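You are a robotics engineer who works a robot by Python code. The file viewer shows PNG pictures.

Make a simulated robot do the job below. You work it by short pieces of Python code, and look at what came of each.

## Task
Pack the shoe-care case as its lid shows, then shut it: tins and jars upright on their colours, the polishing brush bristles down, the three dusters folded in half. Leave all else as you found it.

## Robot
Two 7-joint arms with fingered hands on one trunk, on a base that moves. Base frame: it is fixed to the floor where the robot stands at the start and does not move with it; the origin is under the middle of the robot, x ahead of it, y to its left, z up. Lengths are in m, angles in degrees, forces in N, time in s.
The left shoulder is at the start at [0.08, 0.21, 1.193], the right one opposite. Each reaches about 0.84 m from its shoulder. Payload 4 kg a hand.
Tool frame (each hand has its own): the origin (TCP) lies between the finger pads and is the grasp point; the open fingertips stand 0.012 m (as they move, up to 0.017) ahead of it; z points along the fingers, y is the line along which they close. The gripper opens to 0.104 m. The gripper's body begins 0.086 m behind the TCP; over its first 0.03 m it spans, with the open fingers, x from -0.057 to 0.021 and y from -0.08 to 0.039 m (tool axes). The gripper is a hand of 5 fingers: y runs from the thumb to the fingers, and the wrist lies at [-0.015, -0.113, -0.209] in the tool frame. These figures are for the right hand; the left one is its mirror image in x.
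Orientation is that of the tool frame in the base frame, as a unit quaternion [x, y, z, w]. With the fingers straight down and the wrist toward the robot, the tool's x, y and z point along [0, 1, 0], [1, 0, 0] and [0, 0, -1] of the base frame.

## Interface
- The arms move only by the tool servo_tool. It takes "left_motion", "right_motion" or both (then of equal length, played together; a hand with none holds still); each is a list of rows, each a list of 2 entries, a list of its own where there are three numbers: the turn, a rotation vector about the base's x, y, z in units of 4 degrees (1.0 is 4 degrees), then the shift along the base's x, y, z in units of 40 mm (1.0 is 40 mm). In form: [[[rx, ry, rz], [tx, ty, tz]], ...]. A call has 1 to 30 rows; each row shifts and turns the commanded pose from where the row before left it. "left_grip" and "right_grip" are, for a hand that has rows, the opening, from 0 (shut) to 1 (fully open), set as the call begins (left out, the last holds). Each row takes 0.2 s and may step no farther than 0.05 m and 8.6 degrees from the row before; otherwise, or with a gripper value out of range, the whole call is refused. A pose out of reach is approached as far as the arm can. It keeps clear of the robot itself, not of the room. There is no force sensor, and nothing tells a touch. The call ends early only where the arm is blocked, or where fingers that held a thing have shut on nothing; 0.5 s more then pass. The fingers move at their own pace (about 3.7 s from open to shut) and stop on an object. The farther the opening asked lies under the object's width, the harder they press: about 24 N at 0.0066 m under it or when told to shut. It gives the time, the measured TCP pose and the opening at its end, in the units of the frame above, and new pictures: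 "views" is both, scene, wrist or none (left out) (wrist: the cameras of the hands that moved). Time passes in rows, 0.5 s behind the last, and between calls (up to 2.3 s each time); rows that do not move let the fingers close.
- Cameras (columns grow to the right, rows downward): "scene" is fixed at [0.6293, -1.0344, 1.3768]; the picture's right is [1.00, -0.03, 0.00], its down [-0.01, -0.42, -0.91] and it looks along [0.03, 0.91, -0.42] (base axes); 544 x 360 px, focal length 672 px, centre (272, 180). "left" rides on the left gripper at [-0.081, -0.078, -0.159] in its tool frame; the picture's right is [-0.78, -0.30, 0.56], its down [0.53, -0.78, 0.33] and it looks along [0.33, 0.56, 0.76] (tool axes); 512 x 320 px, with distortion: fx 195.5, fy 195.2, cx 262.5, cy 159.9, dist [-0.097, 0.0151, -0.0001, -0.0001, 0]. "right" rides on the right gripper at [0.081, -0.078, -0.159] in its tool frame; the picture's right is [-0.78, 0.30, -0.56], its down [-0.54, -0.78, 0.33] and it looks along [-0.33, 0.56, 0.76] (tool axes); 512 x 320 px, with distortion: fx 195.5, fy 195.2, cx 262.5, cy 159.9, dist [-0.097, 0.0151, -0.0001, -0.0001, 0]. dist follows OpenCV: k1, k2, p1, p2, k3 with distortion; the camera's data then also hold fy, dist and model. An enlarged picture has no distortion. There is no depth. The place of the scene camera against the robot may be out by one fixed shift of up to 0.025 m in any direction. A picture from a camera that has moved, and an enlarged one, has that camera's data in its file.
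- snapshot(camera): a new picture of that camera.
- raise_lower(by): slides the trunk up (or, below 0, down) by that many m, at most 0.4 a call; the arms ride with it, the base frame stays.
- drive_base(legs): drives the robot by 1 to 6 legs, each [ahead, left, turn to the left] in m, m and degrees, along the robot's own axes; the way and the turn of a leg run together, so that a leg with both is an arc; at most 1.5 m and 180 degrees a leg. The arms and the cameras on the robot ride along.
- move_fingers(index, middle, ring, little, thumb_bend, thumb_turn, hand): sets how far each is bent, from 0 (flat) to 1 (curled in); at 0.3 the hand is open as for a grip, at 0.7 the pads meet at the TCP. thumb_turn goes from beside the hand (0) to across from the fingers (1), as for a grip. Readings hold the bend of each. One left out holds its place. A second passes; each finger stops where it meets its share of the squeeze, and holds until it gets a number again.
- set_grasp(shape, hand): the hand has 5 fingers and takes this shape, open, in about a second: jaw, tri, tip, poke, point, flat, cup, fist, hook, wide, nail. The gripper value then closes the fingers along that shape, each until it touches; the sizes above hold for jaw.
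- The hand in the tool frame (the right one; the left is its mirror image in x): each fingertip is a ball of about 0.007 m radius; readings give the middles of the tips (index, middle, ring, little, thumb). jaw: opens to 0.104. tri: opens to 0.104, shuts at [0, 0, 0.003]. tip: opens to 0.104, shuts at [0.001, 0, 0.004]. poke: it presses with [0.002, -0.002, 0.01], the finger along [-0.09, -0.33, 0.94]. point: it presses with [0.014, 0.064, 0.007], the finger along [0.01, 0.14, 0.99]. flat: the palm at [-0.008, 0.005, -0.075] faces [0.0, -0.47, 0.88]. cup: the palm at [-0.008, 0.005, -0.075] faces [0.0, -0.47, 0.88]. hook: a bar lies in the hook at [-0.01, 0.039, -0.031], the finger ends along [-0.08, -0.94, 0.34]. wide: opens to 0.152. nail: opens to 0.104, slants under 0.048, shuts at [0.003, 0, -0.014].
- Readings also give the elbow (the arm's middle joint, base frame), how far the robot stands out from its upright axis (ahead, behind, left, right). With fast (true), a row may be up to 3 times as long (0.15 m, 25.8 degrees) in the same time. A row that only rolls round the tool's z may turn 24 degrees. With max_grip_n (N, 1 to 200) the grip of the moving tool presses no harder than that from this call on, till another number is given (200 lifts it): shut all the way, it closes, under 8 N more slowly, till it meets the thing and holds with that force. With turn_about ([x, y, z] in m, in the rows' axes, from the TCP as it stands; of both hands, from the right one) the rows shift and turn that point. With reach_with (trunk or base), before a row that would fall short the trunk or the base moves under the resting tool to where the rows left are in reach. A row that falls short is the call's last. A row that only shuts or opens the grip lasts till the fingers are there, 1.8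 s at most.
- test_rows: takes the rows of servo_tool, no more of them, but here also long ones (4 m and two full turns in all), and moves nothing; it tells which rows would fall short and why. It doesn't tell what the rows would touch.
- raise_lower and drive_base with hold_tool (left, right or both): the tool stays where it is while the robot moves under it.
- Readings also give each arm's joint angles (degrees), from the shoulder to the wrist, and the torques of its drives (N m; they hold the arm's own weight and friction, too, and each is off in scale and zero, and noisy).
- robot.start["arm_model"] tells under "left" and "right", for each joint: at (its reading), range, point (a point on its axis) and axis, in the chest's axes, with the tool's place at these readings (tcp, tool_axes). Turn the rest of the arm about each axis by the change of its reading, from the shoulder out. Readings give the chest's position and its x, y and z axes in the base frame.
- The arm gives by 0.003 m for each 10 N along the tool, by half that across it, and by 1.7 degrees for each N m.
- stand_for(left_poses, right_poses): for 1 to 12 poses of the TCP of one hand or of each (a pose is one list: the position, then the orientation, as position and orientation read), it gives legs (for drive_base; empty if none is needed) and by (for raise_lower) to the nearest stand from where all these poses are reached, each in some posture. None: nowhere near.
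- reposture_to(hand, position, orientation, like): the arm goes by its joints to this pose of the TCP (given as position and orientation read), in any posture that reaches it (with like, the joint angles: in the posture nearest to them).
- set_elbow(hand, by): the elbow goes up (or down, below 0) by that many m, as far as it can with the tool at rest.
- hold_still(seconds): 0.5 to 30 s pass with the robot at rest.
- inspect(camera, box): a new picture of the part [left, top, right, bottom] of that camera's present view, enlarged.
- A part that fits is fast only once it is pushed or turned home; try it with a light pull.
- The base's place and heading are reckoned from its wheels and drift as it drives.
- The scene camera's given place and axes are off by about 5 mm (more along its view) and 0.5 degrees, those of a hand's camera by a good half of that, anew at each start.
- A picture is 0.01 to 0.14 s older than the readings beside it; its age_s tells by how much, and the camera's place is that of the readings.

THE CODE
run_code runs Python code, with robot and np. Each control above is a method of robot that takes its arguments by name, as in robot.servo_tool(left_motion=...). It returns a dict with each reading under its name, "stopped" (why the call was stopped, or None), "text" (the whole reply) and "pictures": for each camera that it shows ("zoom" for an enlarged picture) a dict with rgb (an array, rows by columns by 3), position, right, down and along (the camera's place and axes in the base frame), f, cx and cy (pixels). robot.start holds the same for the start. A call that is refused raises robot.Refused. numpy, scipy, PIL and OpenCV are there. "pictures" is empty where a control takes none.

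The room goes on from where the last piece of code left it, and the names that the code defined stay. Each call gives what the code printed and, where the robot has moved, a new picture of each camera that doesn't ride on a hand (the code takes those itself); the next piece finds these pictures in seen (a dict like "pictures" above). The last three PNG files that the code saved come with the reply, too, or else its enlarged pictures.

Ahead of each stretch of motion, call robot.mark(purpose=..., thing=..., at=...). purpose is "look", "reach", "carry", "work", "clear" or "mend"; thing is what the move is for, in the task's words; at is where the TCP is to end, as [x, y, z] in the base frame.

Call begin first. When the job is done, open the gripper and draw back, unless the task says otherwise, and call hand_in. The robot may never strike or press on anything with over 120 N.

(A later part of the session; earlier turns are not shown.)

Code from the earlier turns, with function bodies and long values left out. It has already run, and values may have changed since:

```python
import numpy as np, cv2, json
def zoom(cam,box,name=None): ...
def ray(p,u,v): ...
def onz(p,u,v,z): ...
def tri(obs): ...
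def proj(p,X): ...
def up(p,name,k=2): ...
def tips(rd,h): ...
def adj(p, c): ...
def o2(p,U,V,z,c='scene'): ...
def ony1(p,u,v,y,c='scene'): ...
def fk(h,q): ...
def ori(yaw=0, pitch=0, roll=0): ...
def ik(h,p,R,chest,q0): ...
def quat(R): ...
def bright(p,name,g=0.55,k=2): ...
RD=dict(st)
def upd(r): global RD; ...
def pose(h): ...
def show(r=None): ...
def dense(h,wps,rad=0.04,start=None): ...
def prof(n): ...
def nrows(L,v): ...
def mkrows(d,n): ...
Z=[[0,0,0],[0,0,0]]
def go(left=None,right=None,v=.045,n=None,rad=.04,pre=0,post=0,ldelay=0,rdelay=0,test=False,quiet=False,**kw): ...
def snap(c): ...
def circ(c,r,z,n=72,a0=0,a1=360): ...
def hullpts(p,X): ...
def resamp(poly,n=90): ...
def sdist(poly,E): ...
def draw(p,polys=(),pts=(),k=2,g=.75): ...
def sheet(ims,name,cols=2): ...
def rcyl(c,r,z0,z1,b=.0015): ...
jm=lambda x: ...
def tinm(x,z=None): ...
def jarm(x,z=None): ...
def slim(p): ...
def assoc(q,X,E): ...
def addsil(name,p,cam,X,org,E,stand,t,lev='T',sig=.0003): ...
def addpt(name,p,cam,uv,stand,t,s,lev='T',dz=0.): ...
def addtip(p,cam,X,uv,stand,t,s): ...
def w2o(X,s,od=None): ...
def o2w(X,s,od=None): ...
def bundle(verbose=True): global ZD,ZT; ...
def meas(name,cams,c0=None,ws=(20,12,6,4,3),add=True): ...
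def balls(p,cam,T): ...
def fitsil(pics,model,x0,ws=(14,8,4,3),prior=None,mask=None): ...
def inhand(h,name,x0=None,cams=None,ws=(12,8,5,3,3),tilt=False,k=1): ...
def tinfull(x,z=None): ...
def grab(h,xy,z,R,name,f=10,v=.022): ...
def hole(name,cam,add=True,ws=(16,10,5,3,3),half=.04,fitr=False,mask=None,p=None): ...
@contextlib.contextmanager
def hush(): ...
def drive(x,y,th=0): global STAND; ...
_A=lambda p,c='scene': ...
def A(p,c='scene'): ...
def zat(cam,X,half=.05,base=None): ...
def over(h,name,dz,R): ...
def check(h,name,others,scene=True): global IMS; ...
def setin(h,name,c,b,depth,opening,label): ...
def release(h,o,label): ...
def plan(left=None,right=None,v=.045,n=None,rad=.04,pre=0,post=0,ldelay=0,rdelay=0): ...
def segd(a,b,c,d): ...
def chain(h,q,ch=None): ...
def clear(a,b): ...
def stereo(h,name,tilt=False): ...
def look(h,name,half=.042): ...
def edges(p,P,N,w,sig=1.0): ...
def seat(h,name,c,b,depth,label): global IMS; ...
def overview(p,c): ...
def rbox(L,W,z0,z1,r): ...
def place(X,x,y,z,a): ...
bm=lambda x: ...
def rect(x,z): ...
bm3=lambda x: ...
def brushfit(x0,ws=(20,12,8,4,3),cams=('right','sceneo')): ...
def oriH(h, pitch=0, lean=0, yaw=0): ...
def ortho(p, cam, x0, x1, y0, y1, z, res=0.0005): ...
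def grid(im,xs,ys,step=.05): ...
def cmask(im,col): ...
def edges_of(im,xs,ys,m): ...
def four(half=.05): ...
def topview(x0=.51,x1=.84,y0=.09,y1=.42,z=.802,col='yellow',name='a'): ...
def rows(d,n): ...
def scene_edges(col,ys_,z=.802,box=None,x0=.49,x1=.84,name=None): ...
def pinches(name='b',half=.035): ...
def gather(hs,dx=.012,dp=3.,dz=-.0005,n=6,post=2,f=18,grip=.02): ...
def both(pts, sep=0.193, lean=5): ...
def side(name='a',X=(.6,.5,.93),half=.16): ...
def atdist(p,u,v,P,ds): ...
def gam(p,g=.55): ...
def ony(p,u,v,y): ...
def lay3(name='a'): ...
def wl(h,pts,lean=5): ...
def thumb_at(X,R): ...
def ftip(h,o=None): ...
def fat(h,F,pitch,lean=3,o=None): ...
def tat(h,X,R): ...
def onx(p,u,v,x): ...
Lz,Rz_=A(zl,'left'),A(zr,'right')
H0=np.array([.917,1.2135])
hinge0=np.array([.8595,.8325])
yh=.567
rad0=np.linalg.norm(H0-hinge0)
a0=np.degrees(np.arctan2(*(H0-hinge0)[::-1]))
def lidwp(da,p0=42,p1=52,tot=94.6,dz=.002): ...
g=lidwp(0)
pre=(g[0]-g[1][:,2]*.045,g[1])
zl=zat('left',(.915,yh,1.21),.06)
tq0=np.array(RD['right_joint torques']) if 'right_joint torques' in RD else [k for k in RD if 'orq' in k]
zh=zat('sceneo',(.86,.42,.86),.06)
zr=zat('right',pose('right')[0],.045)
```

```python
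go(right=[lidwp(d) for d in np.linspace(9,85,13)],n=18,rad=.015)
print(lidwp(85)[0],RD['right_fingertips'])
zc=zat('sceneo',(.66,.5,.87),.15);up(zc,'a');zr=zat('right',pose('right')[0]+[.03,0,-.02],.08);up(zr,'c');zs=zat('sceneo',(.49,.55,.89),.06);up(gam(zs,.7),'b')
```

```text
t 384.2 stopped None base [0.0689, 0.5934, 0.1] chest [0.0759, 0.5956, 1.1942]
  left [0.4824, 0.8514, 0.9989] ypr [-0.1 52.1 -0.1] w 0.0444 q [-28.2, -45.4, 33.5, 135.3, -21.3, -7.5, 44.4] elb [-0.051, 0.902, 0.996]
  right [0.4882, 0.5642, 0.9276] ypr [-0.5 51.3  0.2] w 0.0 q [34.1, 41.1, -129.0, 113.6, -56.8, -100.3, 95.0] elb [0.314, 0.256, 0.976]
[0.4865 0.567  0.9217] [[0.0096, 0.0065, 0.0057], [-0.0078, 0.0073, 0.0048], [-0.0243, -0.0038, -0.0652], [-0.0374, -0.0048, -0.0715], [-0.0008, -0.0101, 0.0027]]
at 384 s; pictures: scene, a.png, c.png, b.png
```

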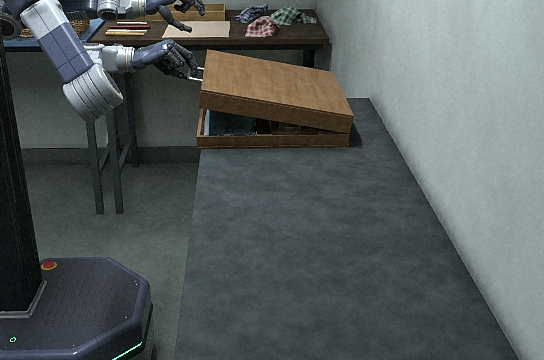

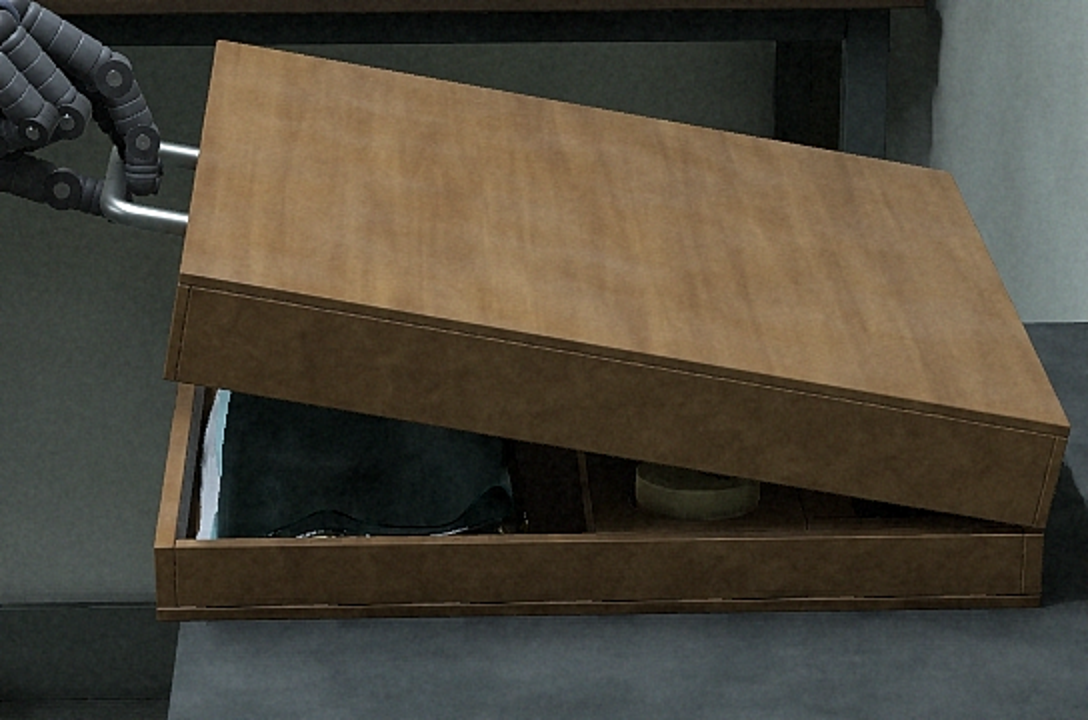

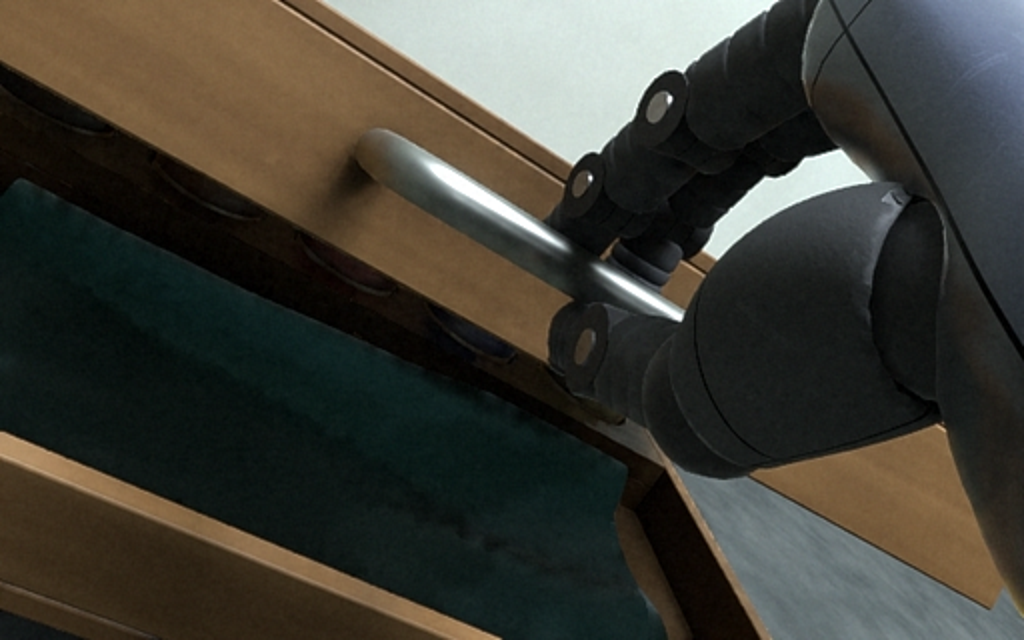

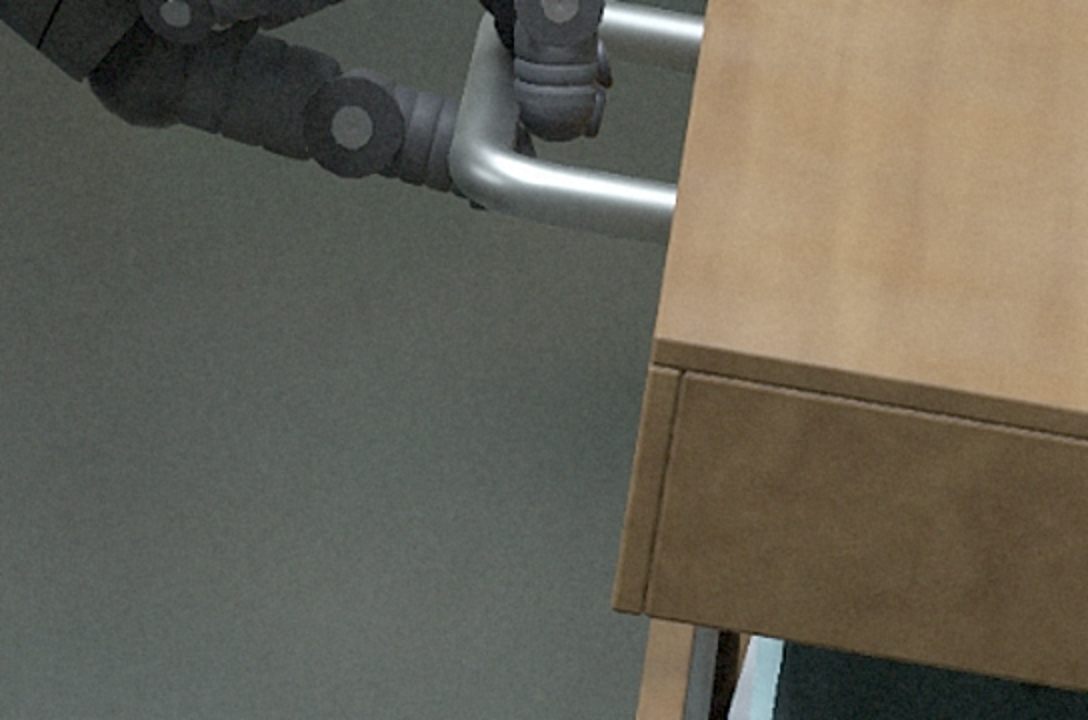

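```python
S=A(zc,'sceneo');print(ony(S,165/2,380/2,.39),onz(S,155/2,548/2,ZD))
p_,R_=pose('right');e_=lidwp(94.6)[0]
go(right=[(lidwp(90)[0]+[.001,-.002,.003],R_),(e_+[.001,-.002,.001],R_)],n=7,rad=.015,post=1)
print(e_,RD['right_fingertips'],RD['right_joint torques'])
zc=zat('sceneo',(.66,.5,.85),.15);up(zc,'a');zr=zat('right',pose('right')[0]+[.03,0,-.02],.08);up(zr,'c');zs=zat('sceneo',(.52,.40,.84),.035);up(gam(zs,.7),'b')
```

```text
[0.5125 0.39   0.9003] [0.5057 0.3873 0.8324]
t 386.1 stopped None base [0.0688, 0.5934, 0.1] chest [0.0754, 0.5952, 1.1942]
  left [0.4821, 0.8511, 0.9991] ypr [-0.1 52.1 -0.1] w 0.0444 q [-28.2, -45.4, 33.5, 135.3, -21.3, -7.6, 44.4] elb [-0.051, 0.902, 0.995]
  right [0.478, 0.5646, 0.86] ypr [-0.7 51.3  0.5] w 0.0004 q [34.7, 37.5, -136.1, 101.9, -59.6, -99.9, 106.1] elb [0.303, 0.263, 0.965]
[0.4767 0.567  0.858 ] [[0.0083, 0.0068, 0.0053], [-0.0095, 0.0062, 0.0039], [-0.0243, -0.0038, -0.0652], [-0.0374, -0.0048, -0.0715], [-0.0005, -0.0081, 0.0018]] [-2.17, 2.66, 0.03, 5.47, -1.11, 0.31, 0.07]
at 386 s; pictures: scene, a.png, c.png, b.png
```

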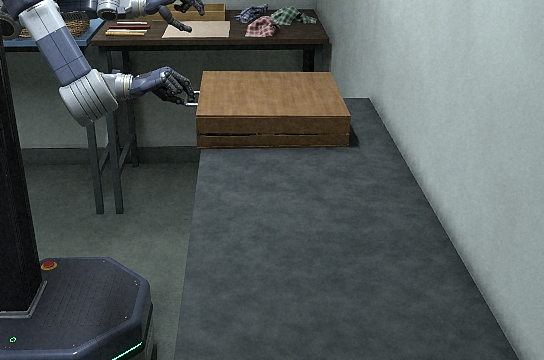

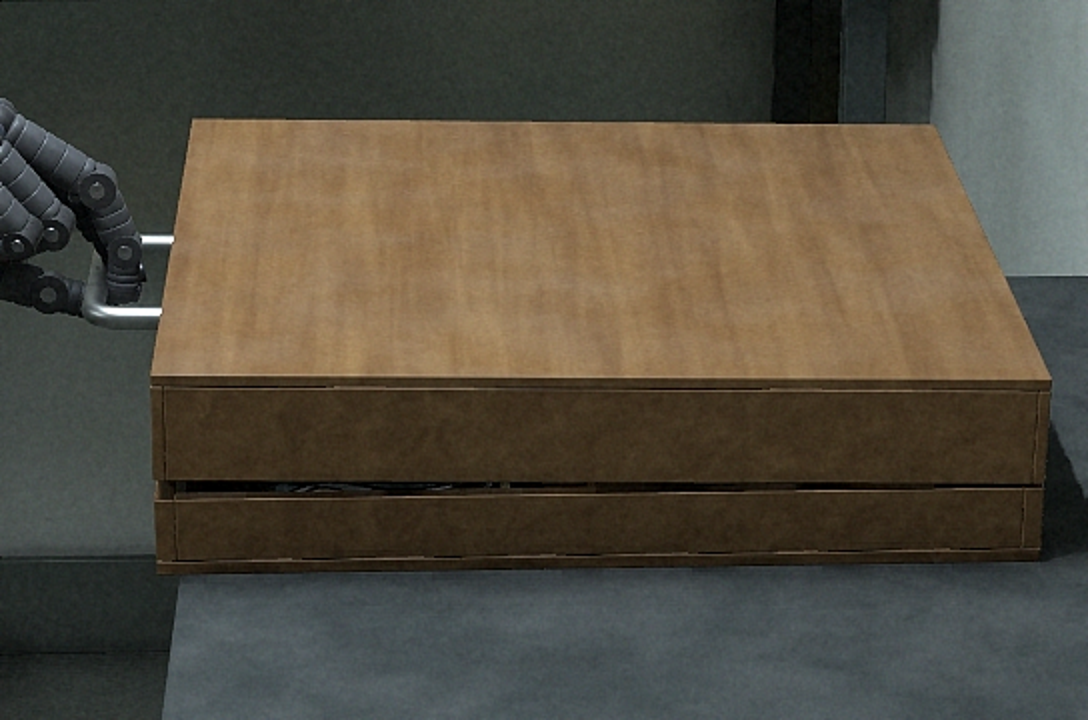

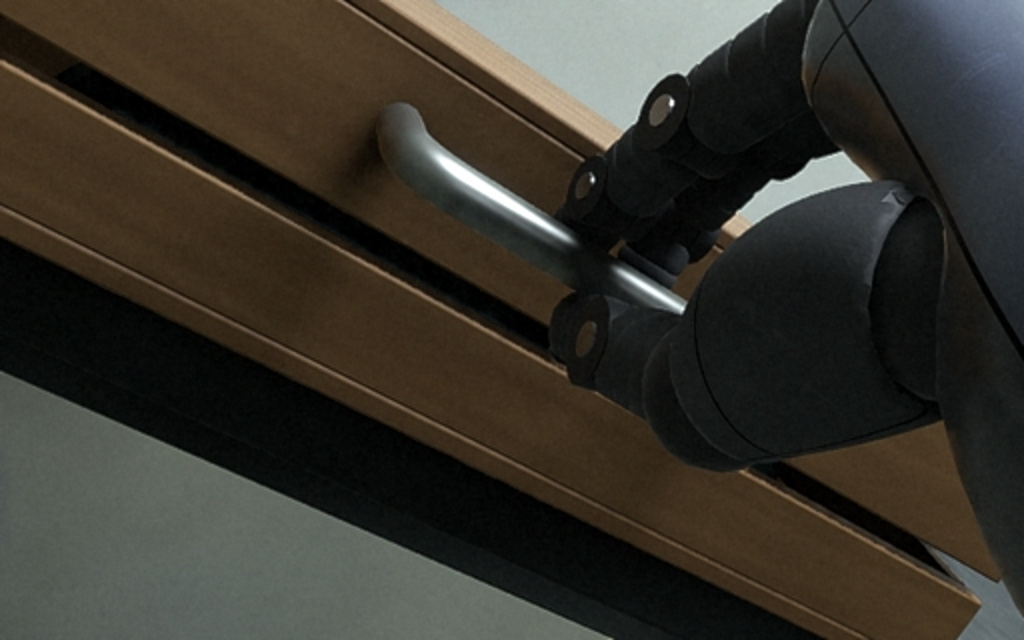

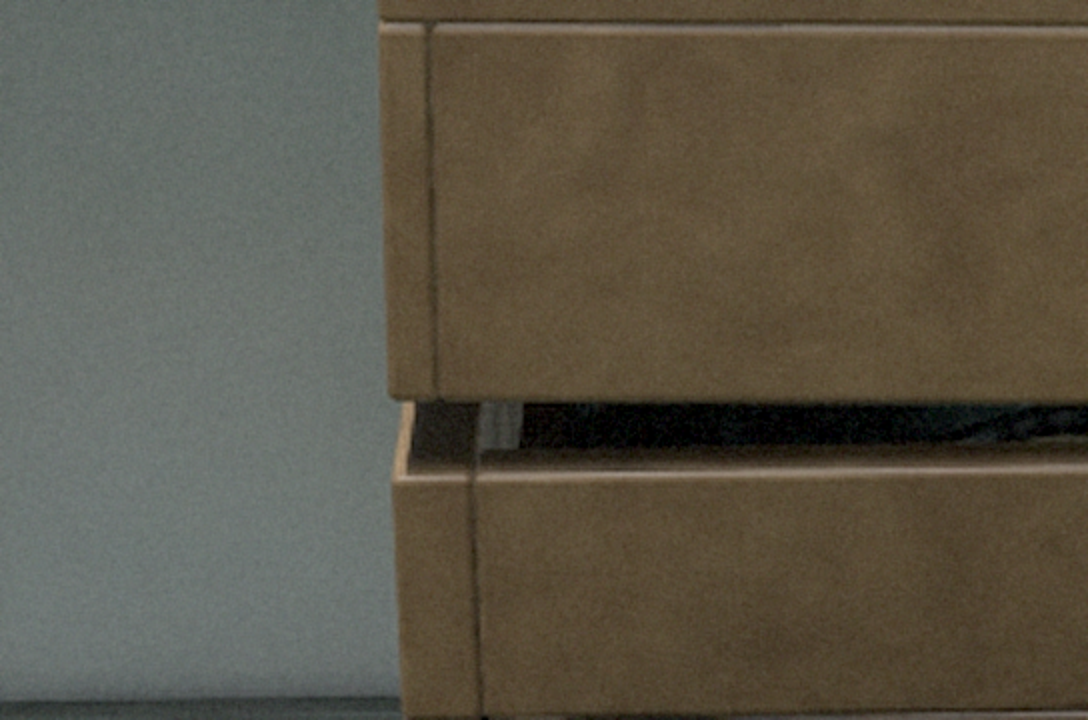

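```python
upd(robot.servo_tool(right_motion=rows([0,0,-.0115],4)+[Z]));show()
print(RD['right_fingertips'],RD['right_joint torques'])
zc=zat('sceneo',(.66,.5,.85),.15);up(zc,'a');zr=zat('right',pose('right')[0]+[.03,0,-.02],.08);up(zr,'c');zs=zat('sceneo',(.52,.40,.84),.035);up(gam(zs,.7),'b')
```

```text
t 387.5 stopped None base [0.0689, 0.5934, 0.1] chest [0.0755, 0.5953, 1.1942]
  left [0.4822, 0.8511, 0.9989] ypr [-0.1 52.1 -0.1] w 0.0444 q [-28.2, -45.4, 33.5, 135.3, -21.3, -7.6, 44.4] elb [-0.051, 0.902, 0.995]
  right [0.4781, 0.5643, 0.8502] ypr [-0.9 51.3  0.6] w 0.0012 q [34.7, 36.8, -136.6, 99.9, -59.9, -99.6, 107.8] elb [0.302, 0.265, 0.963]
[[0.01, 0.0068, 0.0046], [-0.0091, 0.0057, 0.0039], [-0.0243, -0.0038, -0.0652], [-0.0374, -0.0048, -0.0715], [0.0011, -0.006, 0.0009]] [-2.51, 1.13, -1.14, 5.08, -0.43, 0.47, -0.04]
at 388 s; pictures: scene, a.png, c.png, b.png
```

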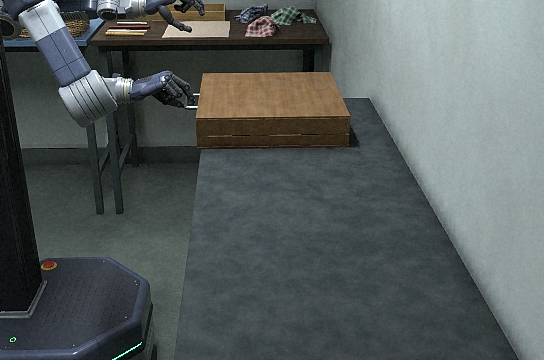

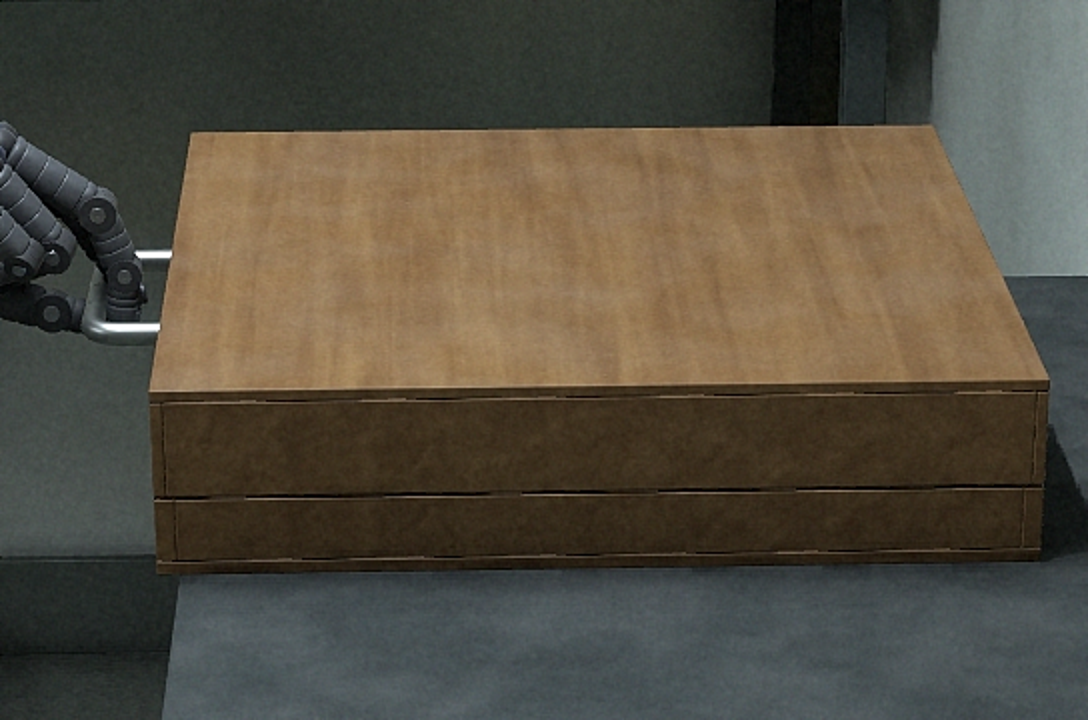

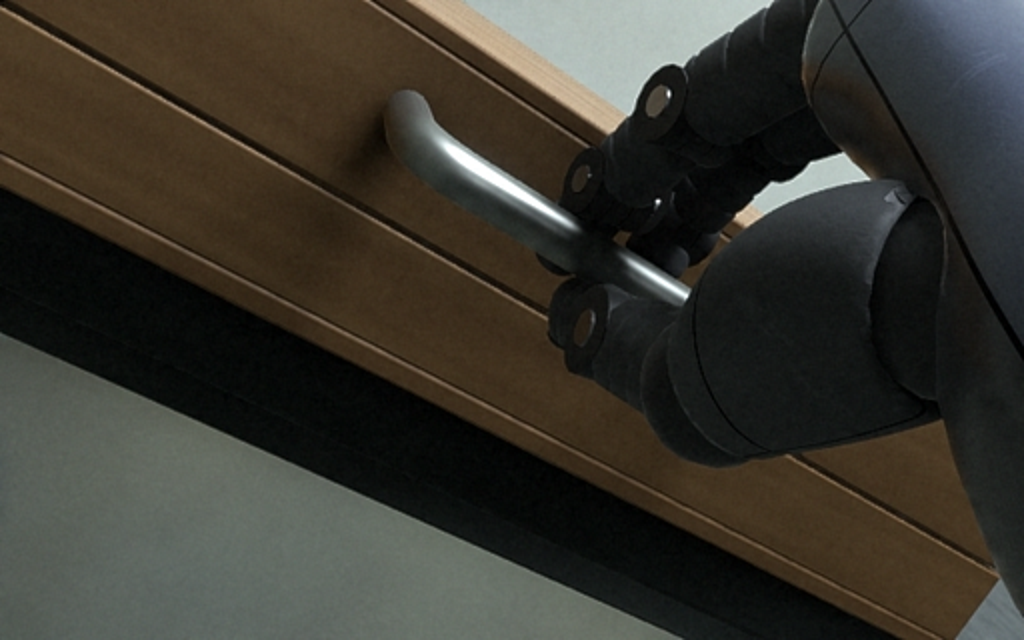

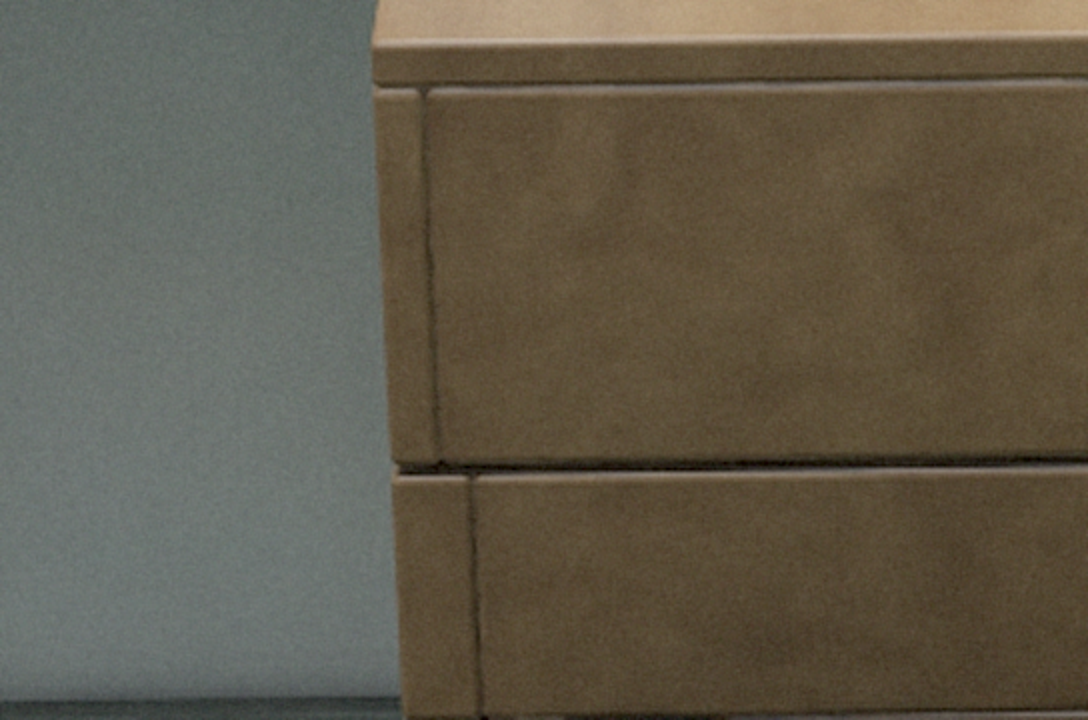

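```python
robot.mark(purpose='mend',thing='case, slide it back where it stood',at=[.5,.564,.851])
upd(robot.servo_tool(right_motion=rows([.002,0,.001],1)+rows([.02,0,0],7)));show()
print(RD['right_fingertips'],RD['right_joint torques'])
zc=zat('sceneo',(.66,.5,.85),.15);up(zc,'a');zr=zat('right',pose('right')[0]+[.03,0,-.02],.08);up(zr,'c');zs=zat('sceneo',(.52,.40,.84),.035);up(gam(zs,.7),'b')
```

```text
t 389.6 stopped None base [0.0688, 0.5934, 0.1] chest [0.0729, 0.5957, 1.1942]
  left [0.4809, 0.8514, 0.9995] ypr [ 0.1 52.3 -0.1] w 0.0444 q [-28.5, -45.2, 33.7, 135.2, -21.2, -7.8, 44.4] elb [-0.05, 0.903, 0.995]
  right [0.4946, 0.5672, 0.8449] ypr [ 0.2 51.4 -0.2] w 0.0 q [33.9, 37.5, -133.7, 97.4, -58.7, -96.1, 108.5] elb [0.304, 0.265, 0.965]
[[0.0081, 0.0028, 0.0026], [-0.0083, -0.0009, 0.002], [-0.0254, -0.0069, -0.0603], [-0.0366, -0.0071, -0.0666], [0.0008, -0.0062, 0.0025]] [0.73, 7.48, 4.17, 3.62, -1.41, -0.29, 0.05]
at 390 s; pictures: scene, a.png, c.png, b.png
```

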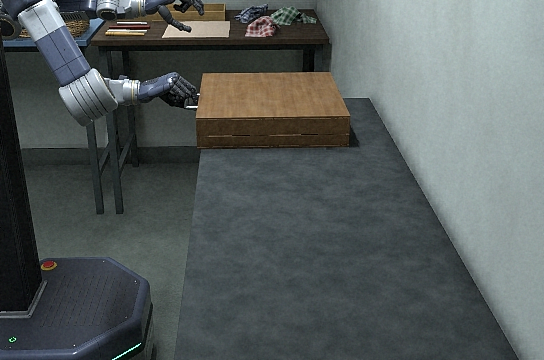

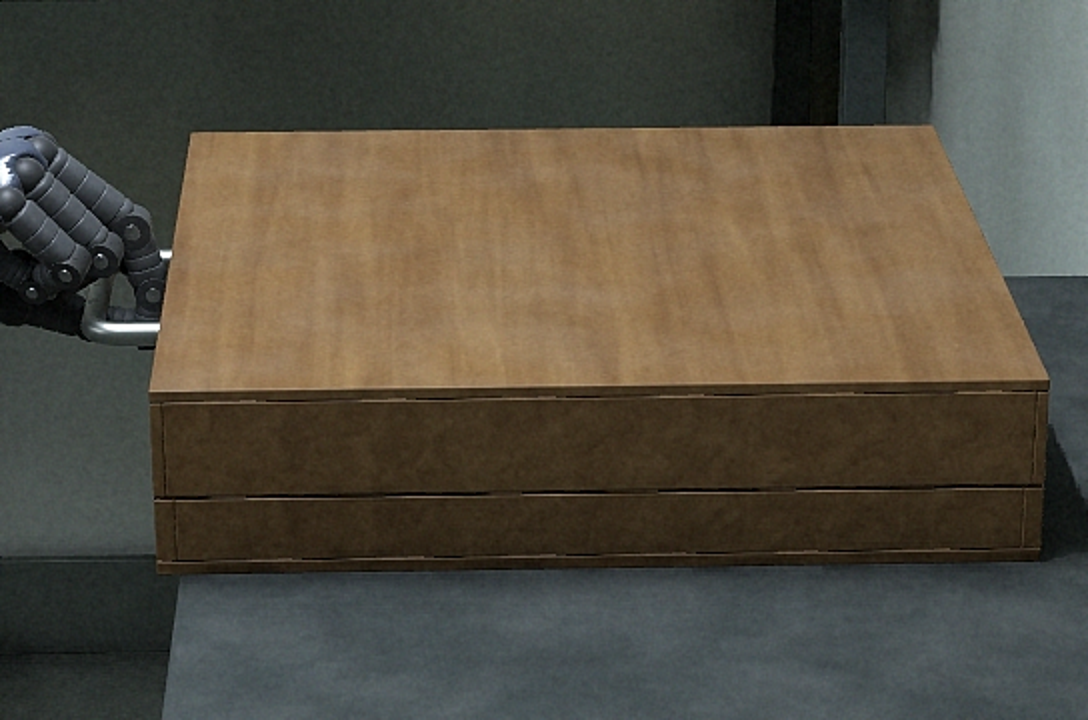

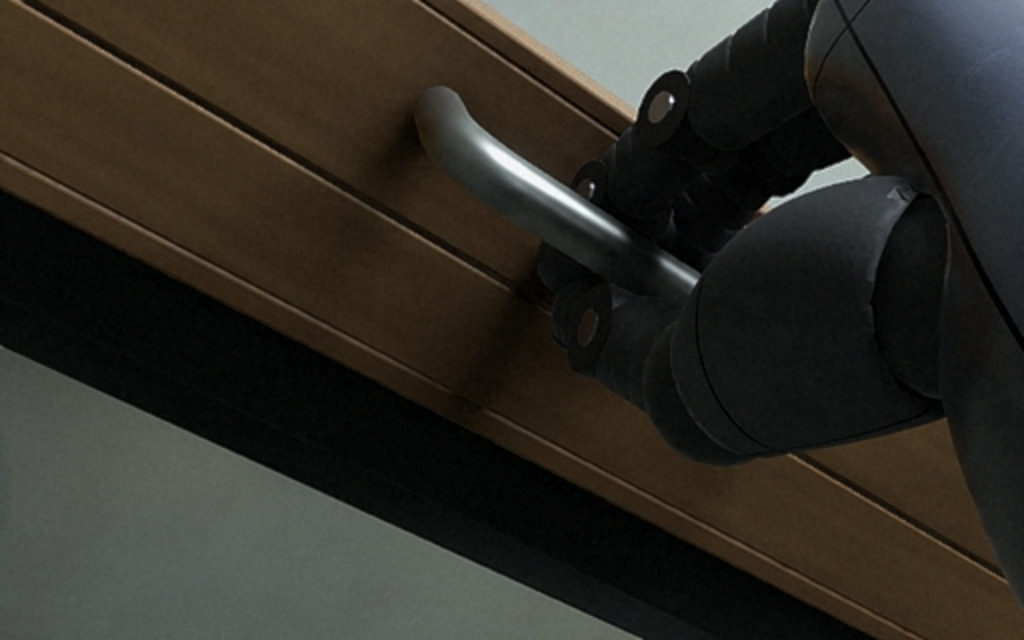

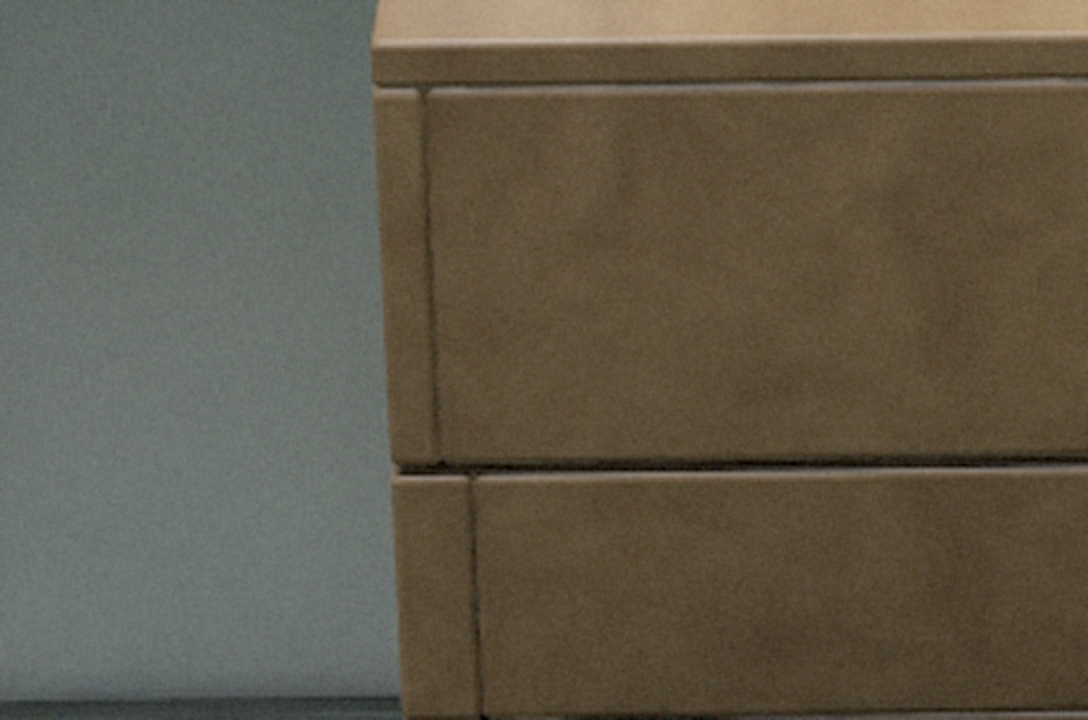

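```python
upd(robot.servo_tool(right_motion=rows([.011,0,0],4)));show()
zc=zat('sceneo',(.66,.5,.85),.15);up(zc,'a');zs=zat('sceneo',(.52,.40,.84),.035);up(gam(zs,.7),'b');print(RD['right_joint torques'])
```

```text
t 390.7 stopped None base [0.0686, 0.5934, 0.1] chest [0.0702, 0.5953, 1.1942]
  left [0.4785, 0.851, 1.0005] ypr [-0.1 52.4 -0.1] w 0.0444 q [-28.5, -45.2, 33.7, 135.2, -21.2, -7.7, 44.4] elb [-0.05, 0.903, 0.995]
  right [0.4975, 0.5677, 0.8468] ypr [ 0.2 51.5  0. ] w 0.0 q [33.8, 37.8, -133.0, 97.2, -58.4, -95.2, 108.6] elb [0.305, 0.264, 0.966]
[2.55, 12.79, 8.23, 1.87, -1.71, -0.17, 0.05]
at 391 s; pictures: scene, a.png, b.png
```

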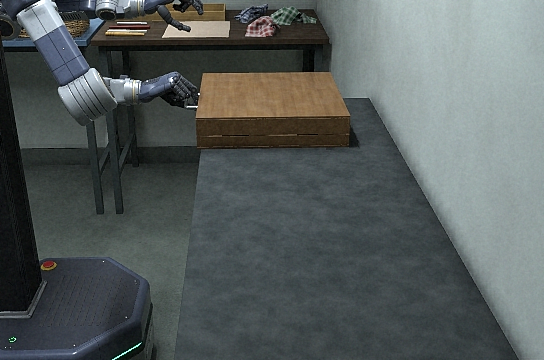

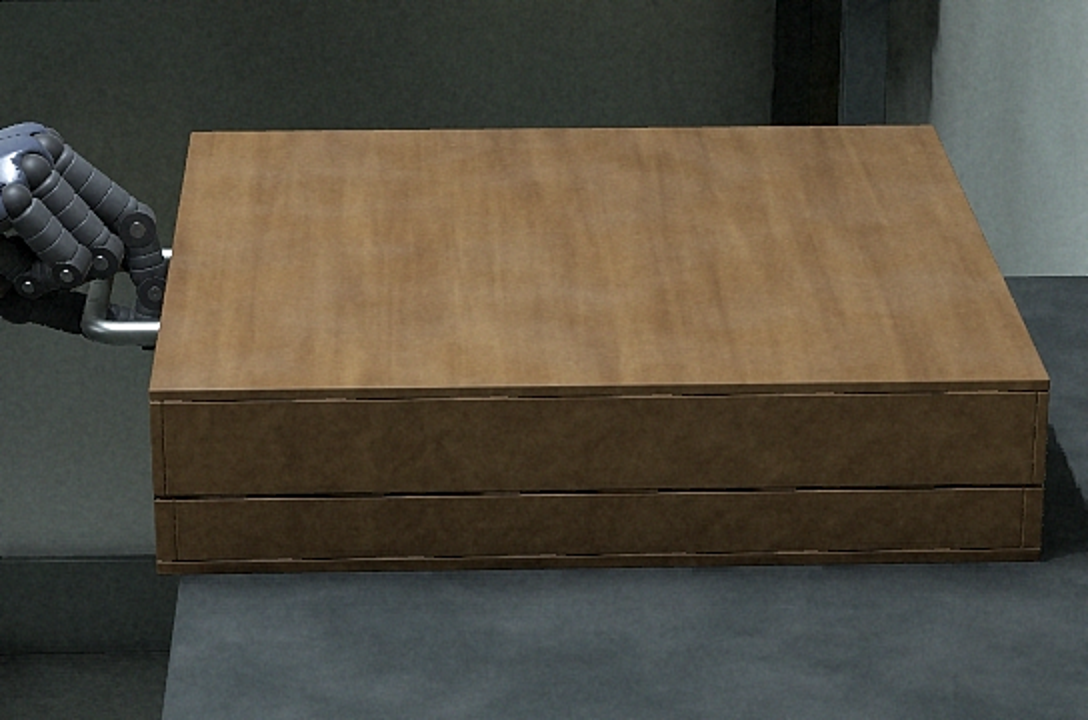

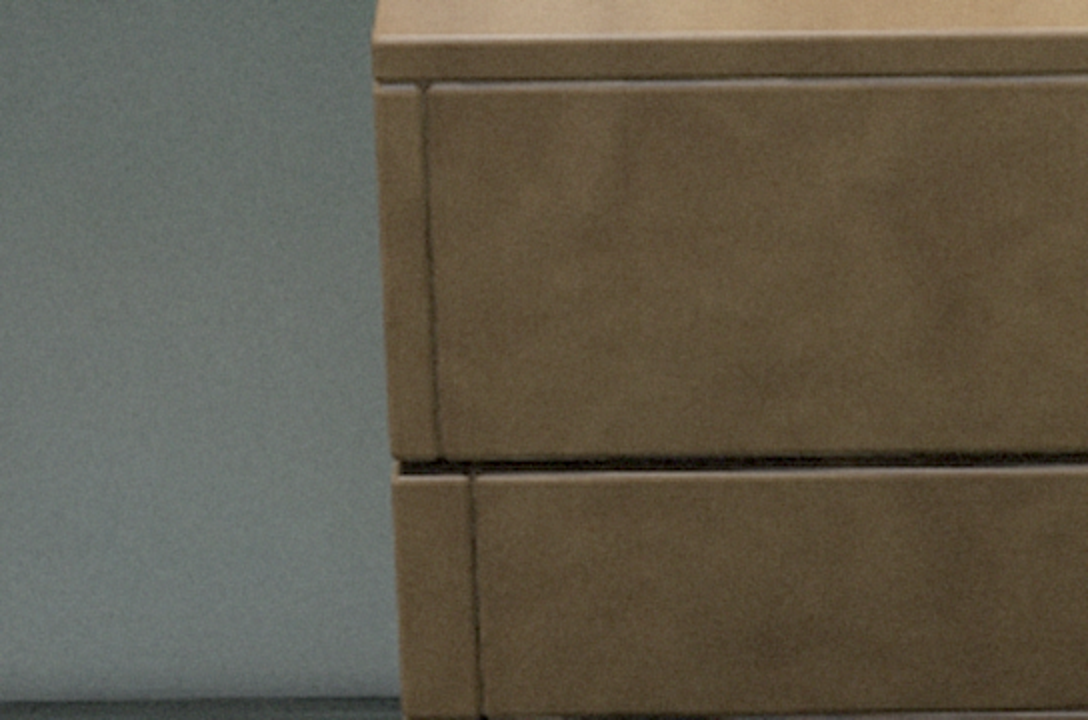

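```python
robot.mark(purpose='clear',thing='lid handle',at=[.42,.53,.93])
upd(robot.servo_tool(right_motion=rows([-.031,0,-.001],4)));show()
zs=zat('sceneo',(.52,.40,.84),.035);up(gam(zs,.7),'b')
upd(robot.servo_tool(right_motion=[Z],right_grip=.34));print(RD['right_width'],tips(RD,'right')[[0,1,4]])
zr=zat('right',pose('right')[0]+[.02,0,-.01],.07);up(zr,'c');zc=zat('sceneo',(.49,.55,.85),.06);up(gam(zc,.7),'a')
```

```text
t 391.9 stopped None base [0.0692, 0.5935, 0.1] chest [0.076, 0.596, 1.1942]
  left [0.4827, 0.8519, 0.9986] ypr [ 0.1 52.1 -0.1] w 0.0444 q [-28.2, -45.4, 33.5, 135.3, -21.3, -7.6, 44.4] elb [-0.05, 0.902, 0.995]
  right [0.4811, 0.5659, 0.8451] ypr [-0.2 51.3 -0.1] w 0.0 q [34.6, 36.5, -136.3, 98.7, -59.9, -98.8, 108.1] elb [0.301, 0.266, 0.962]
0.0352 [[0.4957 0.5753 0.8589]
 [0.4958 0.5586 0.8591]
 [0.464  0.5671 0.82  ]]
at 394 s; pictures: scene, b.png, c.png, a.png
```

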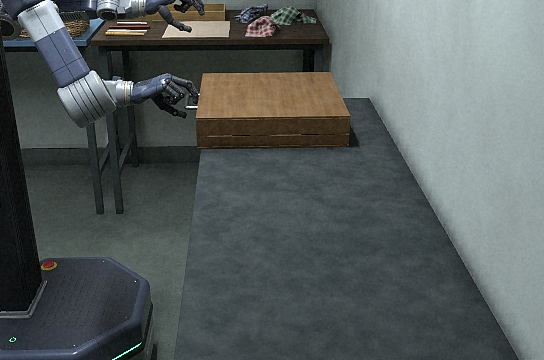

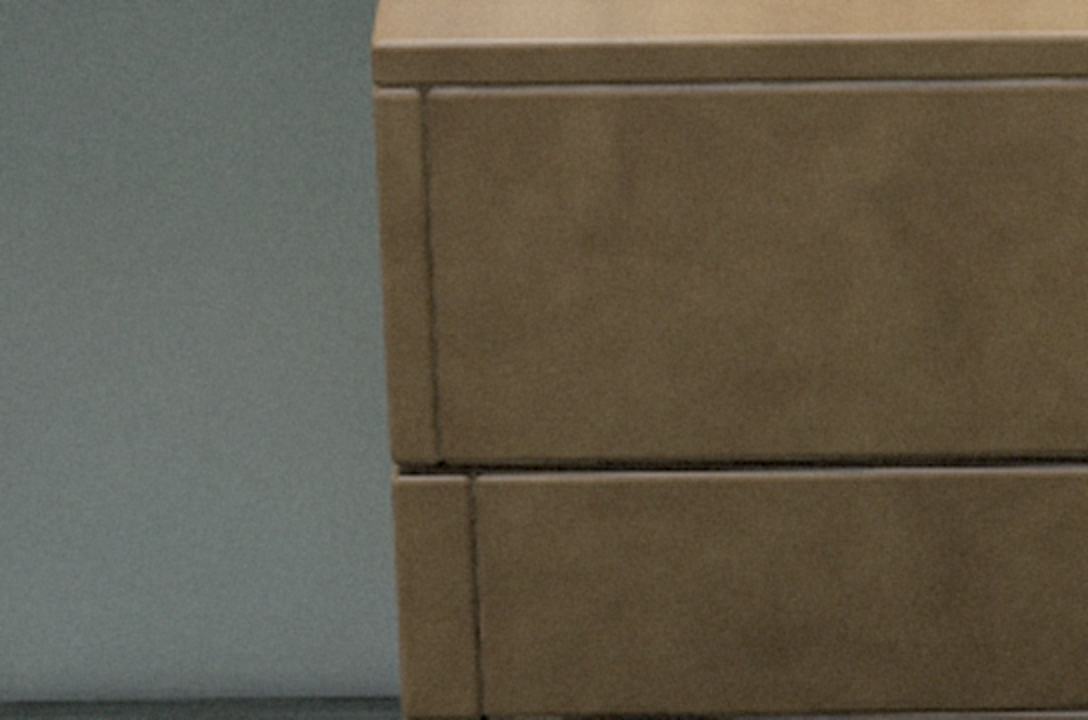

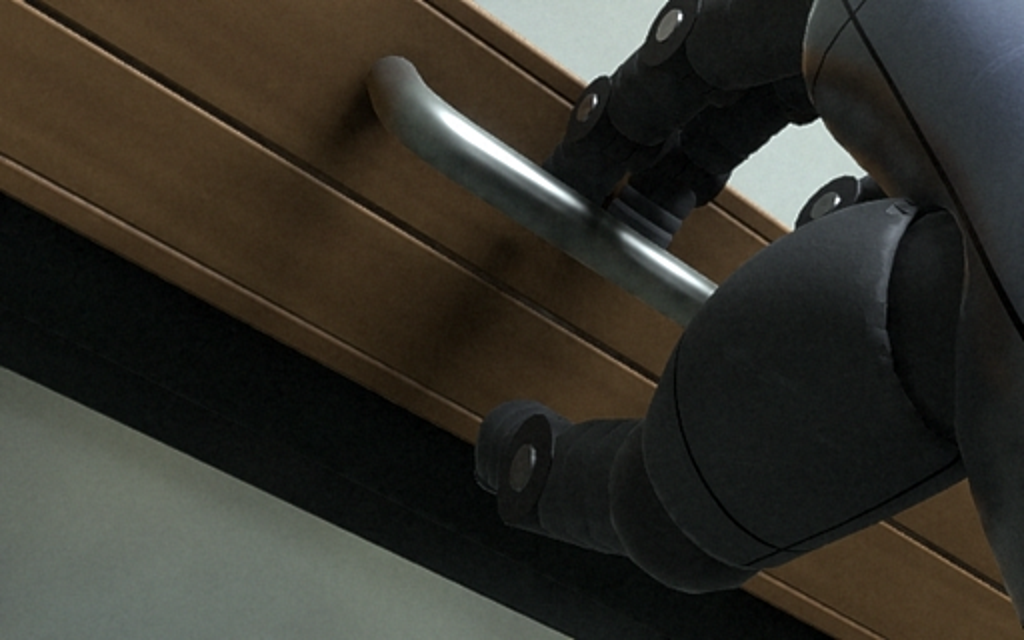

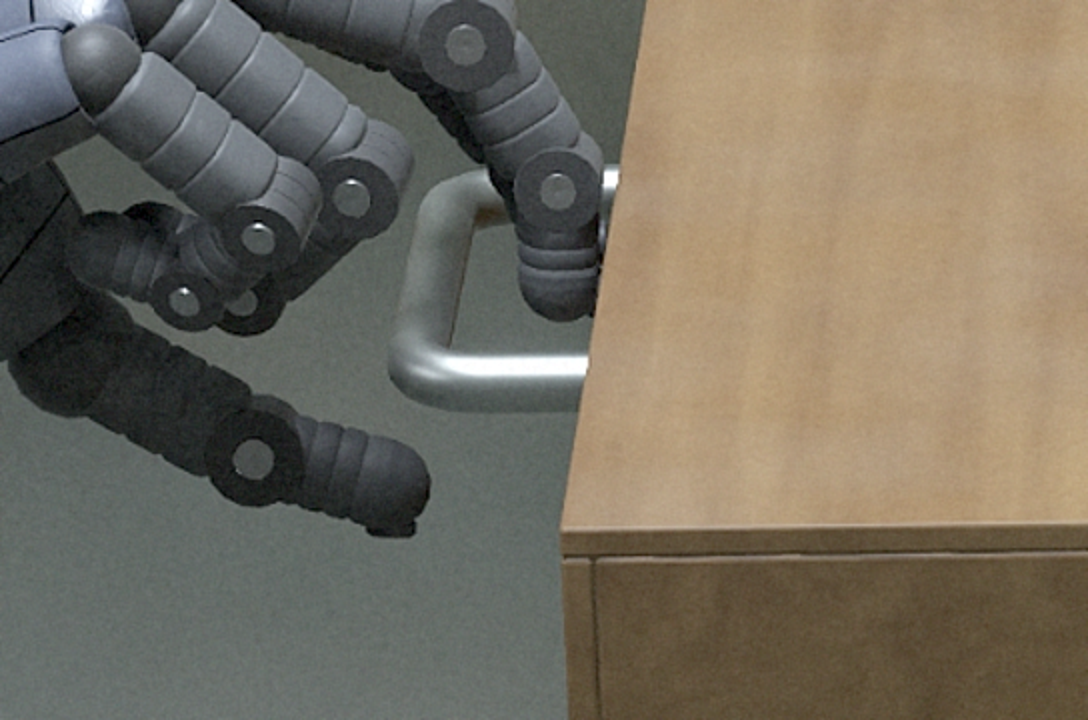

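```python
p_,R_=pose('right')
w=[(p_+[-.009,0,.02],R_),(p_+[-.04,-.012,.042],oriH('right',47,0)),((.405,.42,.96),oriH('right',38,0))]
t=go(right=w,n=9,rad=.012,test=True)
if 'every row' in t['text']:
    robot.mark(purpose='clear',thing='lid handle',at=[.405,.42,.96])
    go(right=w,n=9,rad=.012,right_grip=.6)
    zc=zat('sceneo',(.66,.5,.85),.17);up(zc,'a');zs=zat('sceneo',(.52,.40,.84),.035);up(gam(zs,.7),'b');sheet([draw(snap('left'),k=1),draw(snap('right'),k=1)],'c',2)
```

```text
9 rows: right hand would fall short: row 5, 6, 7, 8, 9 (row 5: joint 3, 6 at its end (1 is at the shoulder); short by 0.021 m and 1.0 degrees; the last pose is in reach with the trunk moved by 0.05 m; with reach_with the robot looks for a place from which the rows are in reach)
right fingertips at the last pose, as now bent (base frame): [[0.427, 0.428, 0.972], [0.427, 0.411, 0.972], [0.366, 0.395, 0.999], [0.36, 0.383, 1.004], [0.387, 0.42, 0.942]]
at 394 s; pictures: scene
```

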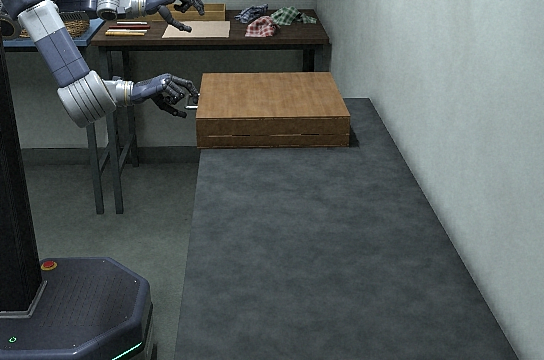

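```python
w=[(p_+[-.007,0,.016],R_),(p_+[-.02,0,.027],oriH('right',48,0))]
t=go(right=w,n=4,rad=.008,test=True)
if 'every row' in t['text']:
    robot.mark(purpose='clear',thing='lid handle',at=[.33,.566,.872])
    go(right=w,n=4,rad=.008,right_grip=.55);print(tips(RD,'right')[[0,1,4]])
    if tips(RD,'right')[:2,2].min()>.875 and tips(RD,'right')[4,0]<.455:
        drive(-.06,.5935,.1)
    zc=zat('sceneo',(.66,.5,.85),.17);up(zc,'a');zs=zat('sceneo',(.52,.40,.84),.035);up(gam(zs,.7),'b');sheet([draw(snap('left'),k=1),draw(snap('right'),k=1)],'c',2)
```

```text
4 rows: every row is in reach
right fingertips at the last pose, as now bent (base frame): [[0.477, 0.576, 0.885], [0.477, 0.559, 0.885], [0.412, 0.543, 0.9], [0.406, 0.531, 0.904], [0.443, 0.568, 0.848]]
t 395.4 stopped None base [0.0688, 0.5934, 0.1] chest [0.0736, 0.5958, 1.1942]
  left [0.4814, 0.8515, 0.9992] ypr [-0.1 52.2 -0.1] w 0.0444 q [-28.5, -45.2, 33.7, 135.2, -21.2, -7.7, 44.4] elb [-0.05, 0.903, 0.995]
  right [0.457, 0.5679, 0.8693] ypr [ 0.1 47.9 -0. ] w 0.0552 q [35.3, 36.5, -136.8, 106.9, -58.1, -101.7, 101.7] elb [0.299, 0.264, 0.962]
[[0.4847 0.5761 0.8929]
 [0.4842 0.559  0.8935]
 [0.4353 0.568  0.8409]]
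t 397.3 stopped None base [-0.0578, 0.5958, -0.0] chest [-0.0553, 0.5956, 1.1942]
  left [0.3519, 0.8522, 0.9993] ypr [ 0.3 52.3 -0.2] w 0.0444 q [-28.5, -45.2, 33.7, 135.2, -21.2, -7.7, 44.4] elb [-0.179, 0.902, 0.995]
  right [0.3285, 0.5683, 0.8688] ypr [ 0.  48.  -0.1] w 0.0552 q [35.3, 36.6, -136.9, 106.8, -58.1, -101.7, 101.9] elb [0.171, 0.264, 0.962]
at 397 s; pictures: scene, a.png, b.png, c.png
```

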